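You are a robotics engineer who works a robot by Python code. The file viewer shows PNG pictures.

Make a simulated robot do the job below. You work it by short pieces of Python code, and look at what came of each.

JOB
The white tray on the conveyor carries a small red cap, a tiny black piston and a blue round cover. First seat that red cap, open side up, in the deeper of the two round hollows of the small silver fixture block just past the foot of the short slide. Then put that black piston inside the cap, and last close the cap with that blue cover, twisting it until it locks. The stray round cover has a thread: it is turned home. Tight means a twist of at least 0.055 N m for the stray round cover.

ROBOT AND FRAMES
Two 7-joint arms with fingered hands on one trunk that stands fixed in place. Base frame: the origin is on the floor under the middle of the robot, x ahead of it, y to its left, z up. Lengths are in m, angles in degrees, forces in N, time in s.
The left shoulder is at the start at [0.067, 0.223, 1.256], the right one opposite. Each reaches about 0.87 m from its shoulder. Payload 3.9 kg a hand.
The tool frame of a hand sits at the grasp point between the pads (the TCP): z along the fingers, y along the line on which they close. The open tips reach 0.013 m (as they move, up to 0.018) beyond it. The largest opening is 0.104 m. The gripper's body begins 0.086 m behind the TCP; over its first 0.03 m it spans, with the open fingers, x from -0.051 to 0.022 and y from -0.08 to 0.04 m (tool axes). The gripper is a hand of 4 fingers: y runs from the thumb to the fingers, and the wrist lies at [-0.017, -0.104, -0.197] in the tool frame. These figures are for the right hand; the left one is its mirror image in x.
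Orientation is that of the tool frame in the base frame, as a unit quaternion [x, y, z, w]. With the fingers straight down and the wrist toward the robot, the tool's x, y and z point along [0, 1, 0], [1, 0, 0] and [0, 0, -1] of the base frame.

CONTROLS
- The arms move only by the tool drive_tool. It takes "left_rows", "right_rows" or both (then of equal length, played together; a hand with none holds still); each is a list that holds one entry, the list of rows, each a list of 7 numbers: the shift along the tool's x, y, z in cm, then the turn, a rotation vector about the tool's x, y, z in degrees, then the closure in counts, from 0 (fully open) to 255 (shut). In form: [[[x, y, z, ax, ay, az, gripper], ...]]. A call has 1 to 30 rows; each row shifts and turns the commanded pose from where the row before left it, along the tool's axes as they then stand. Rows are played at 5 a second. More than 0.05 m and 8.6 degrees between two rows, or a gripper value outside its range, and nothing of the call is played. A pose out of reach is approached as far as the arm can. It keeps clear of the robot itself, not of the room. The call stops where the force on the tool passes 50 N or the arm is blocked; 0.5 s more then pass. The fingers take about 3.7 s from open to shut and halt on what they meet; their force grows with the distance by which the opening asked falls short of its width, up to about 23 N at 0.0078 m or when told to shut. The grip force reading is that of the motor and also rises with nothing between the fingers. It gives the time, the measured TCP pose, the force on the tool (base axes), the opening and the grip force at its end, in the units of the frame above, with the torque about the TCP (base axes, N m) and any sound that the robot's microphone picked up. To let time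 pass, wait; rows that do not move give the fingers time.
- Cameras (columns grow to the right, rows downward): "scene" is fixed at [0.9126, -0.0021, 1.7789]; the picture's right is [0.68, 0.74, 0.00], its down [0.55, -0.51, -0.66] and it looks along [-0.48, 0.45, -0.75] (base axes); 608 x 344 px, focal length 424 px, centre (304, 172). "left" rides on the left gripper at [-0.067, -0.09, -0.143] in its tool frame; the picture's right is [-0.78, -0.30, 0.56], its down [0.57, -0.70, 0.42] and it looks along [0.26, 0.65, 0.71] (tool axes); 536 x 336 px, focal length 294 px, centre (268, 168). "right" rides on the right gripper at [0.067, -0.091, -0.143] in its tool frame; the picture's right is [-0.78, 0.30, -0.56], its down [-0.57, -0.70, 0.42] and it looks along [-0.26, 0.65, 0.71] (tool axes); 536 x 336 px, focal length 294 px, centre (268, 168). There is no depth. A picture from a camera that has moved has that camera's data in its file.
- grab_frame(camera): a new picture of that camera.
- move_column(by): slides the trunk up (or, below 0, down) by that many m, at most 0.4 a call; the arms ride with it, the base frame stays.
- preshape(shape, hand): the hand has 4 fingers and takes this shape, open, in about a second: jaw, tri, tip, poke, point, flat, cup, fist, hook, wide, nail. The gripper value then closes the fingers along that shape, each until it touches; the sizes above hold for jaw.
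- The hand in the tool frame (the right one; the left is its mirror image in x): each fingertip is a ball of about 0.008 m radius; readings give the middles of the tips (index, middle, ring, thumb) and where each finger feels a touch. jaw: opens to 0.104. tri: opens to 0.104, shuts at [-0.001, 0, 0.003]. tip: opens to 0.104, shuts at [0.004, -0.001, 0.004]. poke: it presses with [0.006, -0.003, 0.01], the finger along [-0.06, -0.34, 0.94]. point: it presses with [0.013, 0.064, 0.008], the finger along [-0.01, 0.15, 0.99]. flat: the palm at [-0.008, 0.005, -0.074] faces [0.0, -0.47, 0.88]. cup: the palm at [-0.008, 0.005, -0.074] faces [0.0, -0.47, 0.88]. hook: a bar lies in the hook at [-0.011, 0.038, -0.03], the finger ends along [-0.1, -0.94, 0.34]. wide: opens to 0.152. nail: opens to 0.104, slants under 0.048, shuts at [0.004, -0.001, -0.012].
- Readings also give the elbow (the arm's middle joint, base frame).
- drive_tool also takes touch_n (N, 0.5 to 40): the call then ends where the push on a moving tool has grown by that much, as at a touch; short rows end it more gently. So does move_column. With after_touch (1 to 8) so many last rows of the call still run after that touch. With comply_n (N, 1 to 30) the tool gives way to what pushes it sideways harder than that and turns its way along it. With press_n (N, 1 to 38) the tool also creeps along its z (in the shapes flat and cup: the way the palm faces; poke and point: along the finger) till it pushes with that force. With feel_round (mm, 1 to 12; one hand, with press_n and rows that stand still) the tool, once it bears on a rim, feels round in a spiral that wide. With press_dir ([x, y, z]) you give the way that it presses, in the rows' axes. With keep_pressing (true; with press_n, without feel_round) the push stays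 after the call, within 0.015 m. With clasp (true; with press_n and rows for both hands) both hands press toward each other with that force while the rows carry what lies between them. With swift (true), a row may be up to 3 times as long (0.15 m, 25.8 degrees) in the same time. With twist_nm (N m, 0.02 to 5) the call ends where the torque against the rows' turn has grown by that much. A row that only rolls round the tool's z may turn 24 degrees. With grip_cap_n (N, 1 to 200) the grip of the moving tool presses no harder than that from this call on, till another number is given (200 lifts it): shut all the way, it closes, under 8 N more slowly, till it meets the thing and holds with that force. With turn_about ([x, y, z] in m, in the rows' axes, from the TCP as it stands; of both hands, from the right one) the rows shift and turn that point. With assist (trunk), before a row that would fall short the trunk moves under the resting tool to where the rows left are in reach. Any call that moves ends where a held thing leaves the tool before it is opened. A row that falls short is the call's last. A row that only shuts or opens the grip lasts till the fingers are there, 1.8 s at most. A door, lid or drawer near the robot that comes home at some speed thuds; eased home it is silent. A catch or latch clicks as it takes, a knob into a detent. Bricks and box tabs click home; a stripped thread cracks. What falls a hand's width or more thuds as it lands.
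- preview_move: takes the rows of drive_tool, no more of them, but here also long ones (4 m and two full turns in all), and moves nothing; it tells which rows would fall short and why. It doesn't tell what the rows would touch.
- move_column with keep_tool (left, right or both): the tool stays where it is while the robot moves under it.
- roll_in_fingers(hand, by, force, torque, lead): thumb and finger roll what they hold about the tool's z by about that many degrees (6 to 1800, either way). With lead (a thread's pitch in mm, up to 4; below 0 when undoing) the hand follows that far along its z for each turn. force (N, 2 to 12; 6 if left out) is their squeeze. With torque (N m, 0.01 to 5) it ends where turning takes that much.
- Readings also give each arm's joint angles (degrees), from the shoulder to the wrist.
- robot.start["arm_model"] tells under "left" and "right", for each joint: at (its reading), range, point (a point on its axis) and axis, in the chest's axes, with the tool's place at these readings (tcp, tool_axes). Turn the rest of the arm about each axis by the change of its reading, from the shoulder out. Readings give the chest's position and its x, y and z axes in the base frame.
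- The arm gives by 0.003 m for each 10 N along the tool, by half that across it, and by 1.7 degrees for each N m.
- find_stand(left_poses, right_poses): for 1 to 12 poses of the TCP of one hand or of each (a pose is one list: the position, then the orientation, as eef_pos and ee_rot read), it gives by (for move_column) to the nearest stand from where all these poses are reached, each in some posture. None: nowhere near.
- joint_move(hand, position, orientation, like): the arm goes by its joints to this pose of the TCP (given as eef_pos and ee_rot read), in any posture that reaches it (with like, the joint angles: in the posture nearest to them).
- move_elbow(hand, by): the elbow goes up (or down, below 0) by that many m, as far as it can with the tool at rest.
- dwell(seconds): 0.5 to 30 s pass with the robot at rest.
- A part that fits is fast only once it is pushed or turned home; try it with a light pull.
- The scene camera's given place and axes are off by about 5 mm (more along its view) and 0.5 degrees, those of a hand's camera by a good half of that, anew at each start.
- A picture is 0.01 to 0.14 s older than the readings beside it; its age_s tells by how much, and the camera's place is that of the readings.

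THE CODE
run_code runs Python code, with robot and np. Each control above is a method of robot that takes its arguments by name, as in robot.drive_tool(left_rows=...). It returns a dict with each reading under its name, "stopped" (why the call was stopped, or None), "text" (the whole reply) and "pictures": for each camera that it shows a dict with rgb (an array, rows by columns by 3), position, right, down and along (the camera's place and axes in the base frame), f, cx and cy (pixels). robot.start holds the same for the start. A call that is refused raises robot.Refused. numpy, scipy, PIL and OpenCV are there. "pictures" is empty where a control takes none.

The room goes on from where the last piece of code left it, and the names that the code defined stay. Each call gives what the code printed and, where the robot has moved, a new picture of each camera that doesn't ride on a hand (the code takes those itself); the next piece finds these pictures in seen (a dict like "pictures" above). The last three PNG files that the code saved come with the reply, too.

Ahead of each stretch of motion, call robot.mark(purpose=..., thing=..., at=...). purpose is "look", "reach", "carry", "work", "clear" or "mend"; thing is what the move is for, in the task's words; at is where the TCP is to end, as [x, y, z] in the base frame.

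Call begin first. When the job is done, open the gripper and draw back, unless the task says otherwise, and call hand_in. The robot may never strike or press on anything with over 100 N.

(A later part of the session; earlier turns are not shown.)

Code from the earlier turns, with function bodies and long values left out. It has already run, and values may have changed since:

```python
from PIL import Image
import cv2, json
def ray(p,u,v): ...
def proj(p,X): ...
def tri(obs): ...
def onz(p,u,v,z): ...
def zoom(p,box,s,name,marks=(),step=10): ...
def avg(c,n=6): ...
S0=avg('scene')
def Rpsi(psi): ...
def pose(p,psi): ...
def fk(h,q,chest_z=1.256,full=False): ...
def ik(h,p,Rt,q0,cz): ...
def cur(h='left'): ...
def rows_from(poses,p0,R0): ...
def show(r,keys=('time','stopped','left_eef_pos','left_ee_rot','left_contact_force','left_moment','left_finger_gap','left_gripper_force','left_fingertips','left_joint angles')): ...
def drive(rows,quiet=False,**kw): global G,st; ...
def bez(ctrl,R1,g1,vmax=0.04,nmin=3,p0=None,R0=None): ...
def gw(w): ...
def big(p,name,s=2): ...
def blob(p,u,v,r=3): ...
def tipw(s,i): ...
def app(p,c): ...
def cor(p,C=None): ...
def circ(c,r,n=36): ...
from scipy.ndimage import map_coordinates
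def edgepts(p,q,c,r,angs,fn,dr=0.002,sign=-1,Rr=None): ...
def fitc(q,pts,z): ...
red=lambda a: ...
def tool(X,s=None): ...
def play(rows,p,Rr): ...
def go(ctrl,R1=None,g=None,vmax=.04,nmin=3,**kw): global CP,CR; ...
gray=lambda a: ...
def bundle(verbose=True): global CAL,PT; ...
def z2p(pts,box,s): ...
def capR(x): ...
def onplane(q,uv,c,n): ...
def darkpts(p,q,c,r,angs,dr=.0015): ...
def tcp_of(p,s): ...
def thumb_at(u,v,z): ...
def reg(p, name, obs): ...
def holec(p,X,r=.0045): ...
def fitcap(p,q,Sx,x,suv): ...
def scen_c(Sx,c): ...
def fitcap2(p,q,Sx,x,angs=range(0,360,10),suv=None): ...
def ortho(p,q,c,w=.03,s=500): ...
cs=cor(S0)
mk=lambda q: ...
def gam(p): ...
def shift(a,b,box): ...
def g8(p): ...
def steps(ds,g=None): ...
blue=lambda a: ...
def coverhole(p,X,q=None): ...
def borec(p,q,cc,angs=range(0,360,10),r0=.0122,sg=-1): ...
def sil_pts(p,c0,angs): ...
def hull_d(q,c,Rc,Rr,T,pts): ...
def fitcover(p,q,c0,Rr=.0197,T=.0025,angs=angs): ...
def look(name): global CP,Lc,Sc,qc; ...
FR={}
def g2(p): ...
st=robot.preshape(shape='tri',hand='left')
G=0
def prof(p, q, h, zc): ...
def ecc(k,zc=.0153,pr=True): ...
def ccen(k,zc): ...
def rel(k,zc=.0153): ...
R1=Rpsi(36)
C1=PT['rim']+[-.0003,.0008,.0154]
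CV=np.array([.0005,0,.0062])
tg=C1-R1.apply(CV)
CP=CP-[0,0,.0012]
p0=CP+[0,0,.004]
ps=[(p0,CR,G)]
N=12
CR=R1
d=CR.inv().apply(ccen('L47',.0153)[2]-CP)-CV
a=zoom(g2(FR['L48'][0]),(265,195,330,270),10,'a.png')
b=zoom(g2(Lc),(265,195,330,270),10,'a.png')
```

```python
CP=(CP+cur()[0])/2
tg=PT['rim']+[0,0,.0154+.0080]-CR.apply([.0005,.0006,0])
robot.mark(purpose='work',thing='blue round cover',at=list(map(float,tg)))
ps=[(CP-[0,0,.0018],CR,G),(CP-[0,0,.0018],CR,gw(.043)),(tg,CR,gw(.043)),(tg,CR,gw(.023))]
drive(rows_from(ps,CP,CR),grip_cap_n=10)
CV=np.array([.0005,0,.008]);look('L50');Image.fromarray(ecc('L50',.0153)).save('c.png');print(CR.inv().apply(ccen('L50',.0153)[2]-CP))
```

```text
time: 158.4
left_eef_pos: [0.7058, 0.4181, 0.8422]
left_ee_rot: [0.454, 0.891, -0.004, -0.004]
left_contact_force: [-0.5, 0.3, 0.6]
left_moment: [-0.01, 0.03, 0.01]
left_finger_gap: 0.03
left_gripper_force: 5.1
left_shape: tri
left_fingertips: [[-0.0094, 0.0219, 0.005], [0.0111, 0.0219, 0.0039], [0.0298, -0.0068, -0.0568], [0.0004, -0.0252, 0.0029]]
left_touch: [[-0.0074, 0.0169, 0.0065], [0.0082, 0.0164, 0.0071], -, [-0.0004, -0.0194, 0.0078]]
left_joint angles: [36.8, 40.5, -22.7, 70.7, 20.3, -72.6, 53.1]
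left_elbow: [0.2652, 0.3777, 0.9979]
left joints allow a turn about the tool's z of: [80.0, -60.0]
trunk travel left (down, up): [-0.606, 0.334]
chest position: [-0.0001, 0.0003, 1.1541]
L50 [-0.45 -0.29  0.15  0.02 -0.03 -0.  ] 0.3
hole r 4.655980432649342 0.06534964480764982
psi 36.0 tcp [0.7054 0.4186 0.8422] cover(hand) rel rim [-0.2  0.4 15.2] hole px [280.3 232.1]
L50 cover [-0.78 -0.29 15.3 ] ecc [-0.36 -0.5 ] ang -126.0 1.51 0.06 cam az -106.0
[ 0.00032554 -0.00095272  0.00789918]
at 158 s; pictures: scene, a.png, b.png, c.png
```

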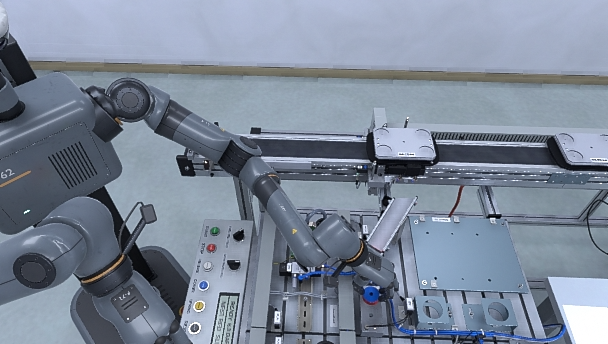

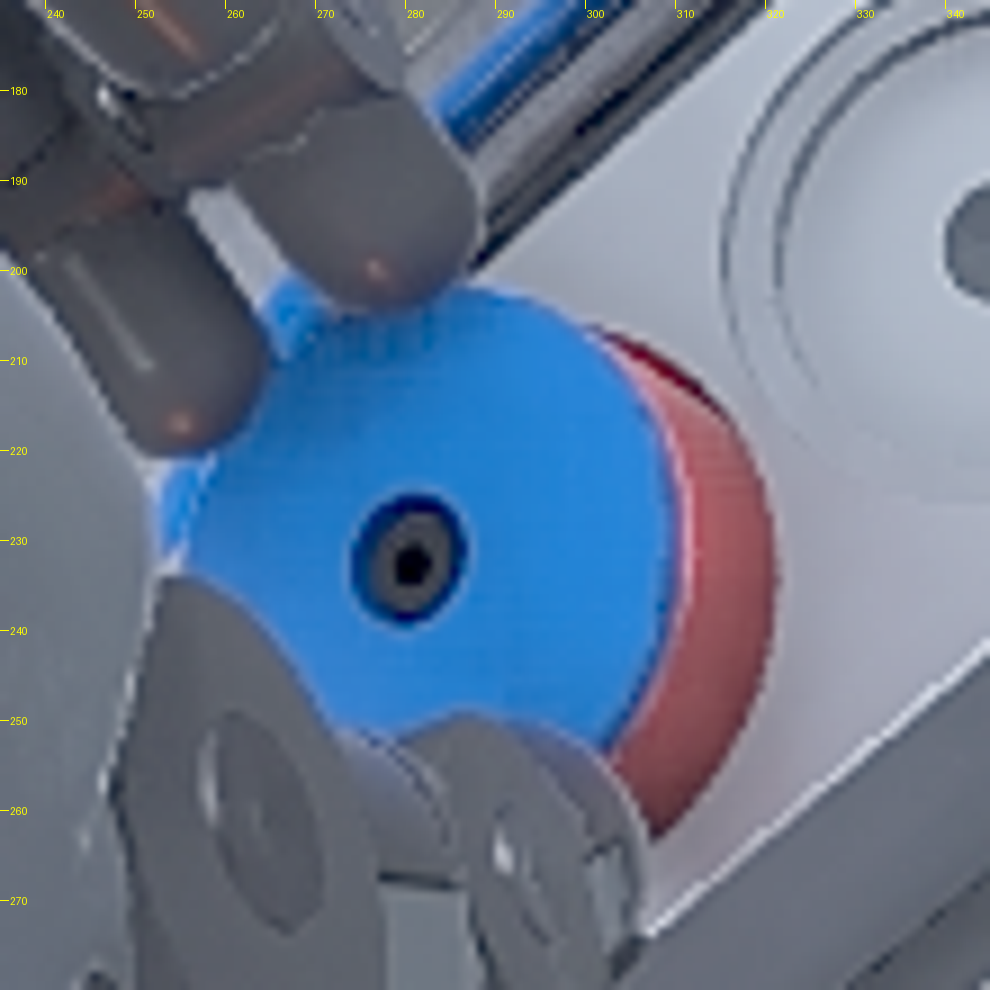

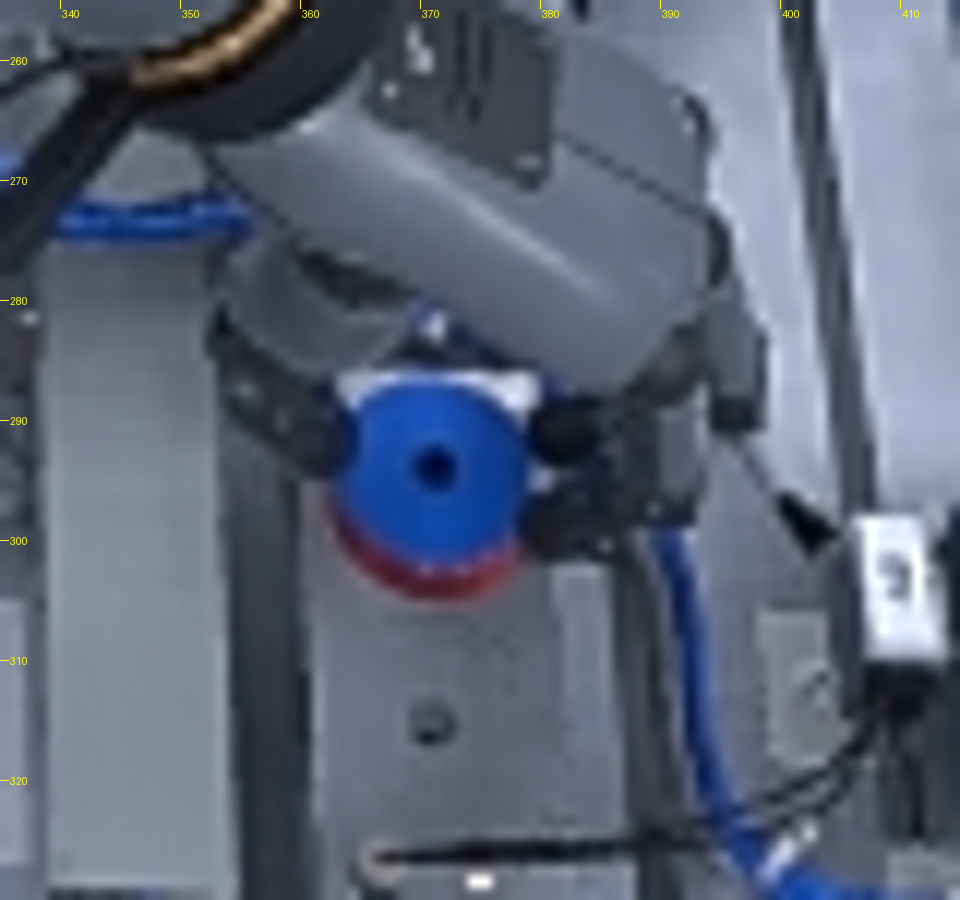

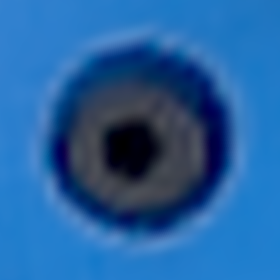

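```python
g=gw(.0165)
drive([[0,0,0,0,0,0,gw(.041)],[0,-.05,-.4,0,0,0,gw(.041)],[0,-.17,-.2,0,0,0,gw(.036)],[0,0,0,0,0,0,g],[0,0,.15,0,0,0,g]],quiet=True)
print(st['left_finger_gap'],st['left_fingertips'],st.get('left_touch'),st['left_contact_force'],st['left_moment'])
drive([[0,-.03,0,0,0,0,G]]*4+[[0,0,0,0,0,3.5,G]]*11,press_n=14,twist_nm=0.145,turn_about=[.0004,.003,.0115])
CV=np.array([.0004,.0013,.011]);look('L51');Image.fromarray(ecc('L51',.0153)).save('c.png')
```

```text
0.0192 [[-0.0079, 0.0109, 0.0023], [0.0108, 0.0193, 0.0045], [0.03, -0.0056, -0.0644], [-0.0003, -0.0086, 0.0]] [None, [0.0065, 0.0174, 0.0128], None, None] [3.0, 3.1, 2.0] [0.07, -0.01, 0.03]
time: 168.2
left_eef_pos: [0.7072, 0.4208, 0.8451]
left_ee_rot: [0.718, 0.695, 0.009, 0.009]
left_contact_force: [1.3, 1.1, 2.8]
left_moment: [-0.02, 0.0, 0.02]
left_finger_gap: 0.0185
left_gripper_force: 6.7
left_shape: tri
left_fingertips: [[-0.008, 0.012, 0.0028], [0.0114, 0.0162, 0.0026], [0.0303, -0.0042, -0.0638], [-0.0005, -0.0123, 0.001]]
left_touch: [[-0.0112, 0.0122, 0.0121], -, -, -]
left_joint angles: [34.4, 47.6, -19.0, 72.1, 48.0, -58.8, 8.3]
left_elbow: [0.247, 0.4091, 1.0122]
left joints allow a turn about the tool's z of: [40.0, -100.0]
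trunk travel left (down, up): [-0.606, 0.334]
chest position: [0.0, 0.0002, 1.1539]
stopped in row 15 (left hand): the torque grew by the amount asked; the commanded pose is now the measured one
L51 [-1.24  0.28  0.21 -0.02 -0.07  0.01] 1.7
hole r 4.636856359705679 0.6034781448901234
psi -1.9 tcp [0.7067 0.4211 0.8474] cover(hand) rel rim [ 3.1  2.9 17.4] hole px [281.5 236.7]
L51 cover [-1.00e-02 -1.96e+00  1.53e+01] ecc [-0.18 -0.51] ang -109.0 1.03 0.24 cam az -148.0
at 168 s; pictures: scene, a.png, b.png, c.png
```

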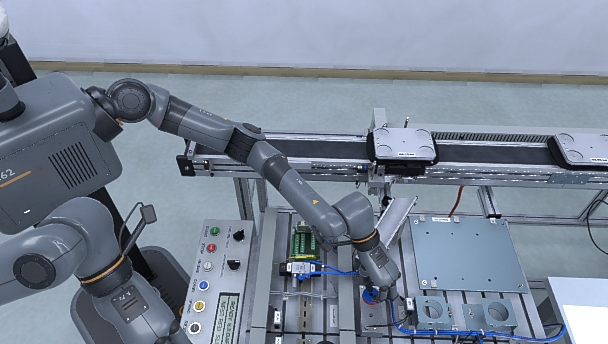

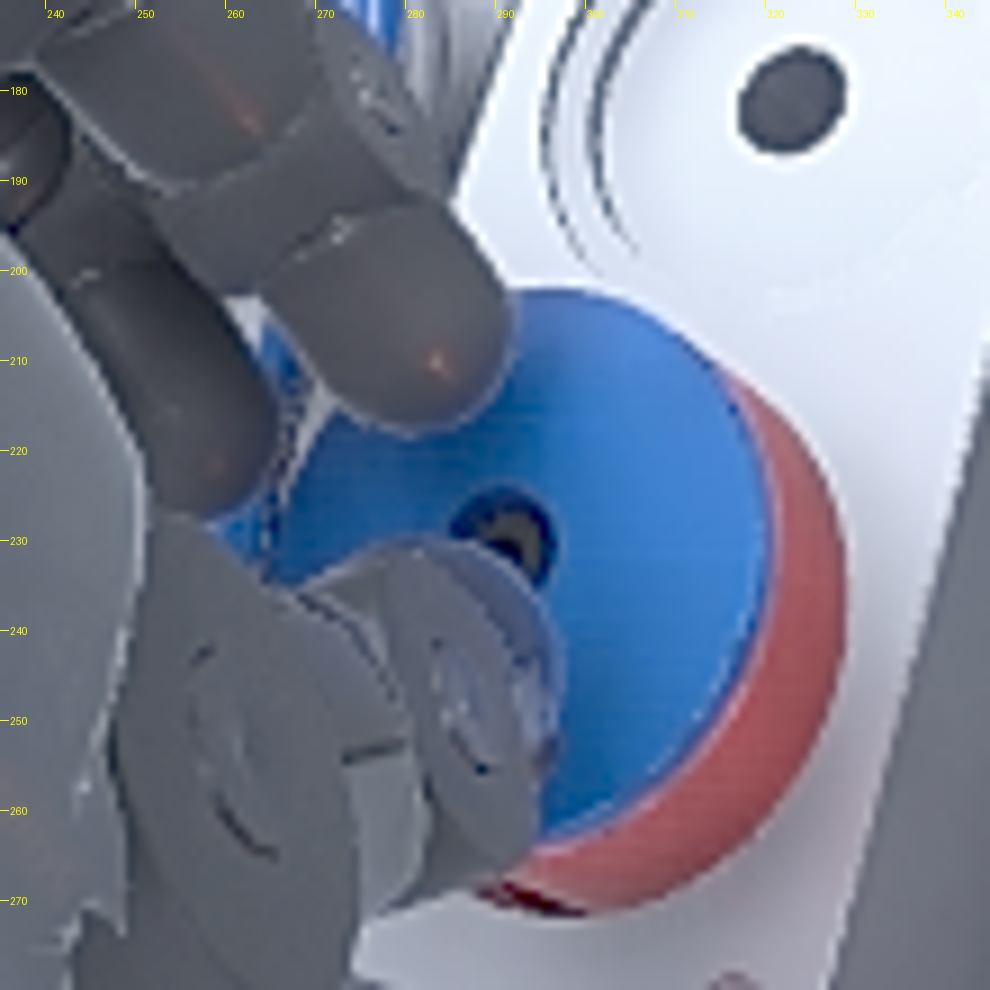

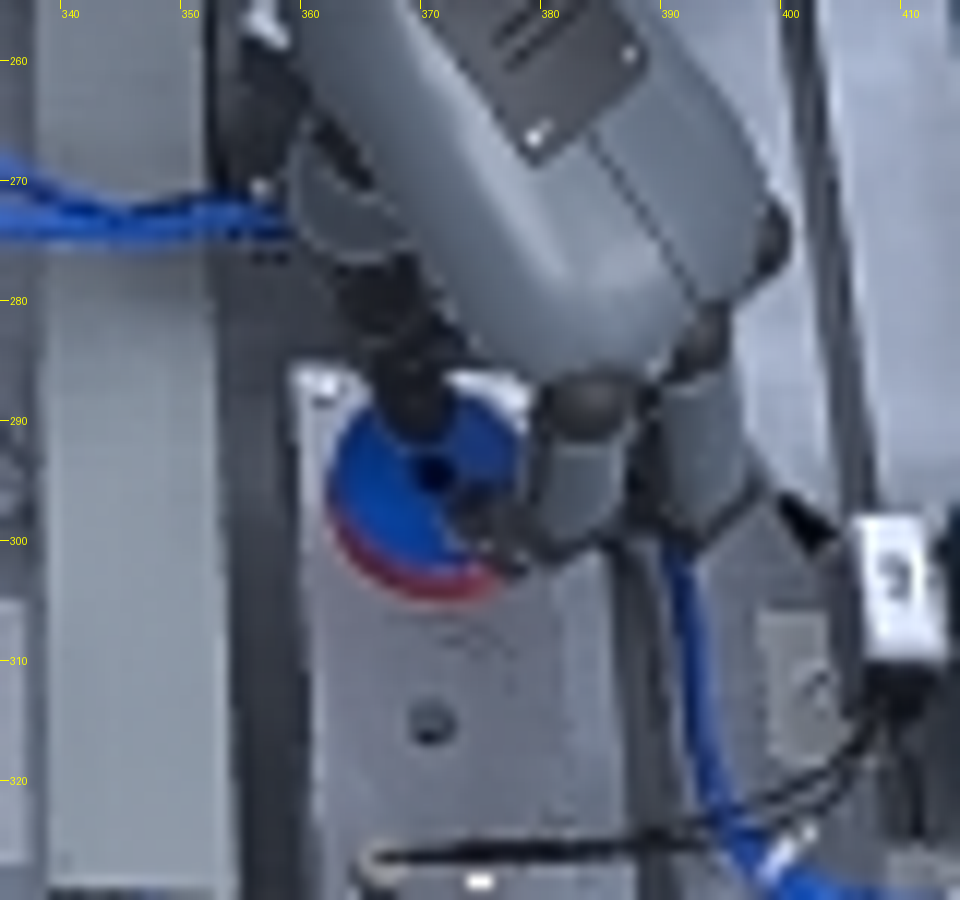

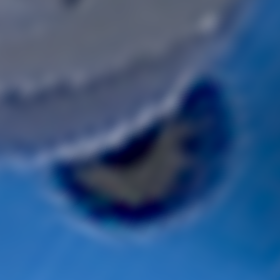

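```python
CP,CR=cur();tg=np.array([.66,.43,.95])
robot.mark(purpose='clear',thing='blue round cover',at=list(map(float,tg)))
rows=[[0,0,-.4,0,0,0,G]]+bez([CP+[0,0,.05],tg],Rpsi(20),0,.016,3,CP+[0,0,.004],CR)
drive(rows,grip_cap_n=200)
Lf=avg('left');Sf=avg('scene');qf=reg(Lf,'Lf',[holec(Lf,PT['shallow'])]);FR['Lf']=(Lf,Sf,st)
uv=proj(qf,PT['rim']+[0,0,.01]).astype(int)
zoom(gam(Lf),(uv[0]-50,uv[1]-45,uv[0]+60,uv[1]+45),9,'a.png');zoom(Sf,(335,255,415,335),11,'b.png')
p,qq,cc=ccen('Lf',.0153);ecc('Lf',.0153);rel('Lf')
print(tri([(qq,*proj(qq,cc)),(cor(Sf),*blob(Sf,371,294,2)[1:])])[0]-PT['rim'])
d=np.abs(cv2.GaussianBlur(Sf['rgb'].astype('f'),(0,0),.8)-cv2.GaussianBlur(S0['rgb'].astype('f'),(0,0),.8))
Image.fromarray(np.clip(d*3,0,255).astype(np.uint8)).resize((1216,688)).save('c.png')
```

```text
time: 171.0
left_eef_pos: [0.6595, 0.4306, 0.9506]
left_ee_rot: [0.574, 0.819, 0.0, -0.003]
left_contact_force: [-0.9, -0.2, 1.0]
left_moment: [-0.01, 0.01, -0.01]
left_finger_gap: 0.1017
left_gripper_force: 0.1
left_shape: tri
left_fingertips: [[-0.0119, 0.0586, 0.0026], [0.0116, 0.0603, 0.0042], [0.0298, -0.007, -0.0544], [0.0004, -0.0601, 0.0009]]
left_joint angles: [31.1, 53.4, -12.7, 91.6, 36.9, -80.4, 36.8]
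left_elbow: [0.2264, 0.437, 1.0265]
left joints allow a turn about the tool's z of: [90.0, -110.0]
trunk travel left (down, up): [-0.606, 0.334]
chest position: [0.0002, 0.0003, 1.1541]
Lf [-0.55 -0.13  0.22  0.01 -0.05 -0.  ] 0.5
Lf cover [-1.28 -1.07 15.3 ] ecc [-0.56 -0.51] ang -138.0 1.46 0.06 cam az -143.0
Lf az -143.0 pos [-1.3 -1.1] edge [np.float64(19.32), np.float64(19.28), np.float64(19.28), np.float64(19.56)]
[-0.00124703 -0.00088508  0.01538038]
at 171 s; pictures: scene, a.png, b.png, c.png
```

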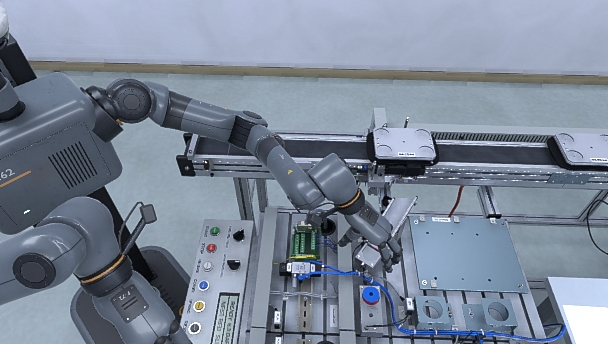

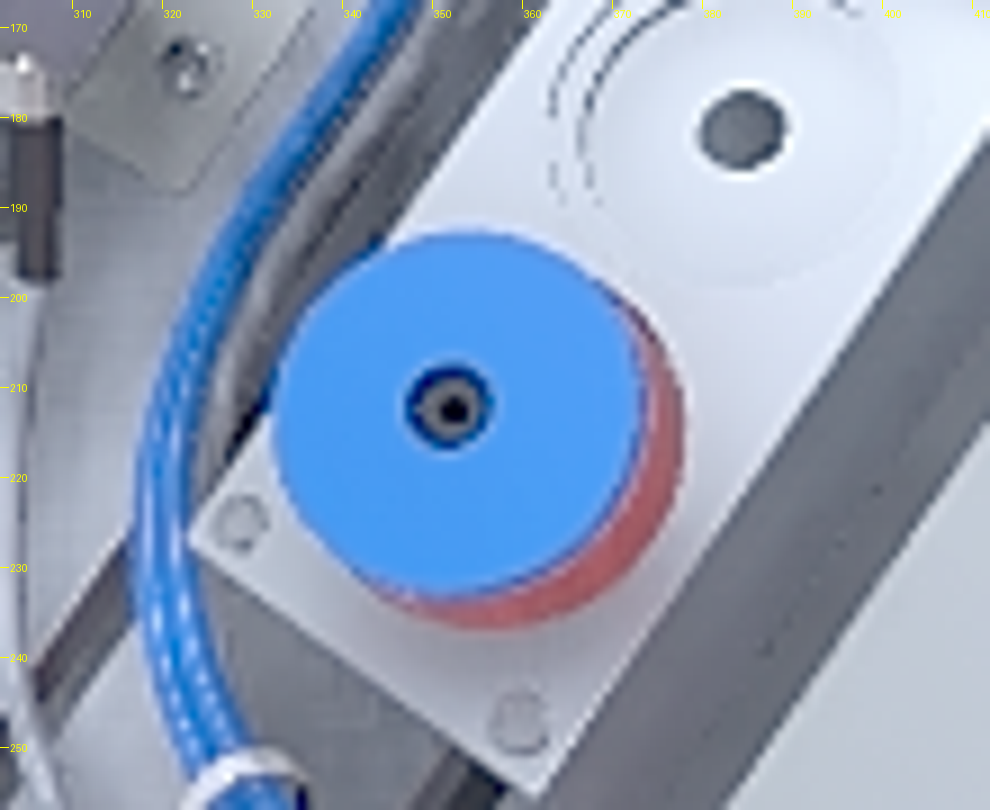

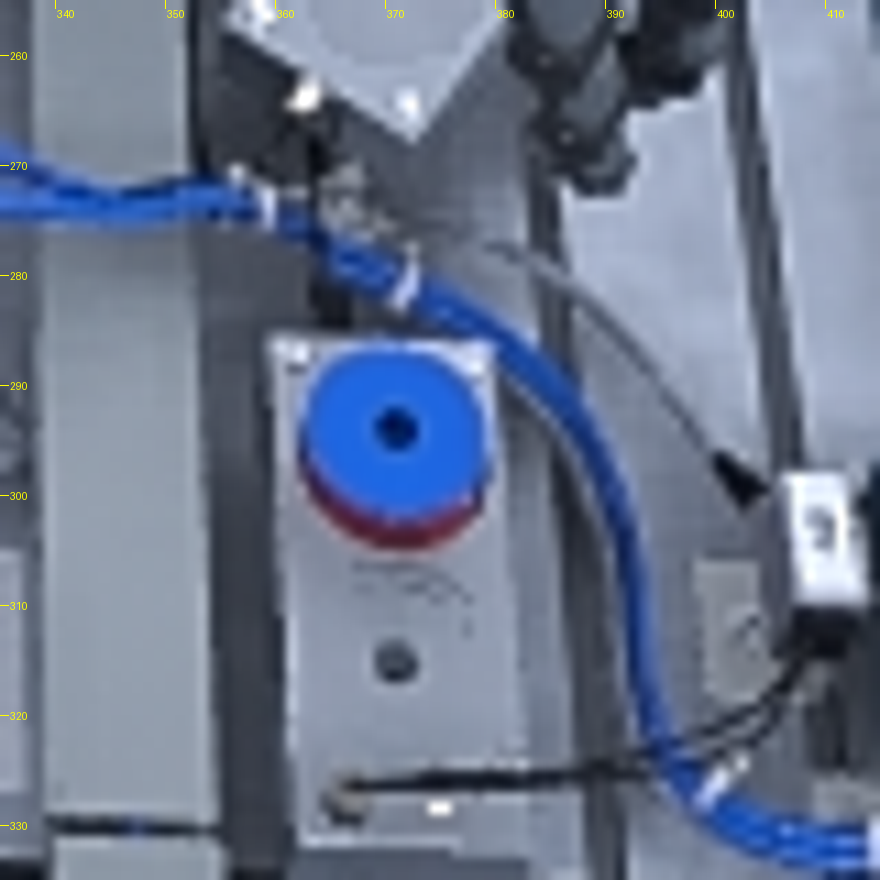

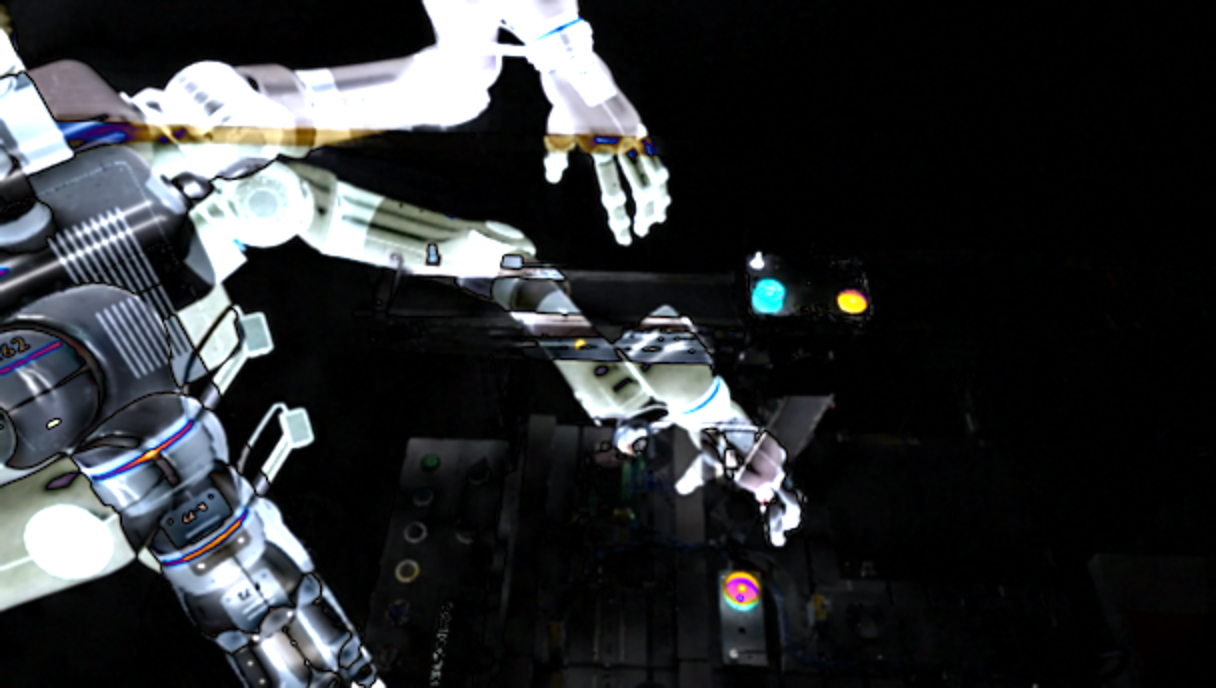

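```python
a=zoom(S0,(178,215,262,344),6,'a.png');b=zoom(Sf,(178,215,262,344),6,'a.png')
Image.fromarray(np.hstack([np.array(a),np.array(b)])).save('a.png')
print('tray shift mm',(onz(cs,*blob(Sf,403.4,141.5,2)[1:],.95)-onz(cs,*blob(S0,403.4,141.5,2)[1:],.95))*1000)
```

```text
tray shift mm [0.54366082 0.66028908 0.        ]
at 171 s; pictures: a.png
```

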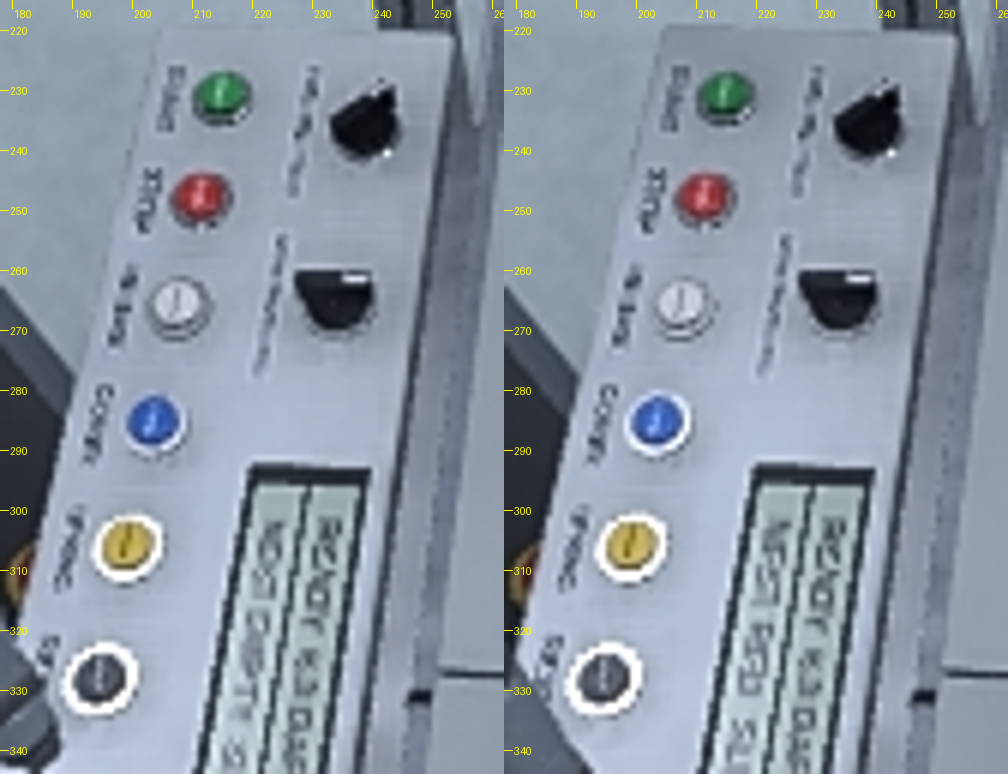

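Request:
hand_in()

```text
Handed in.
```

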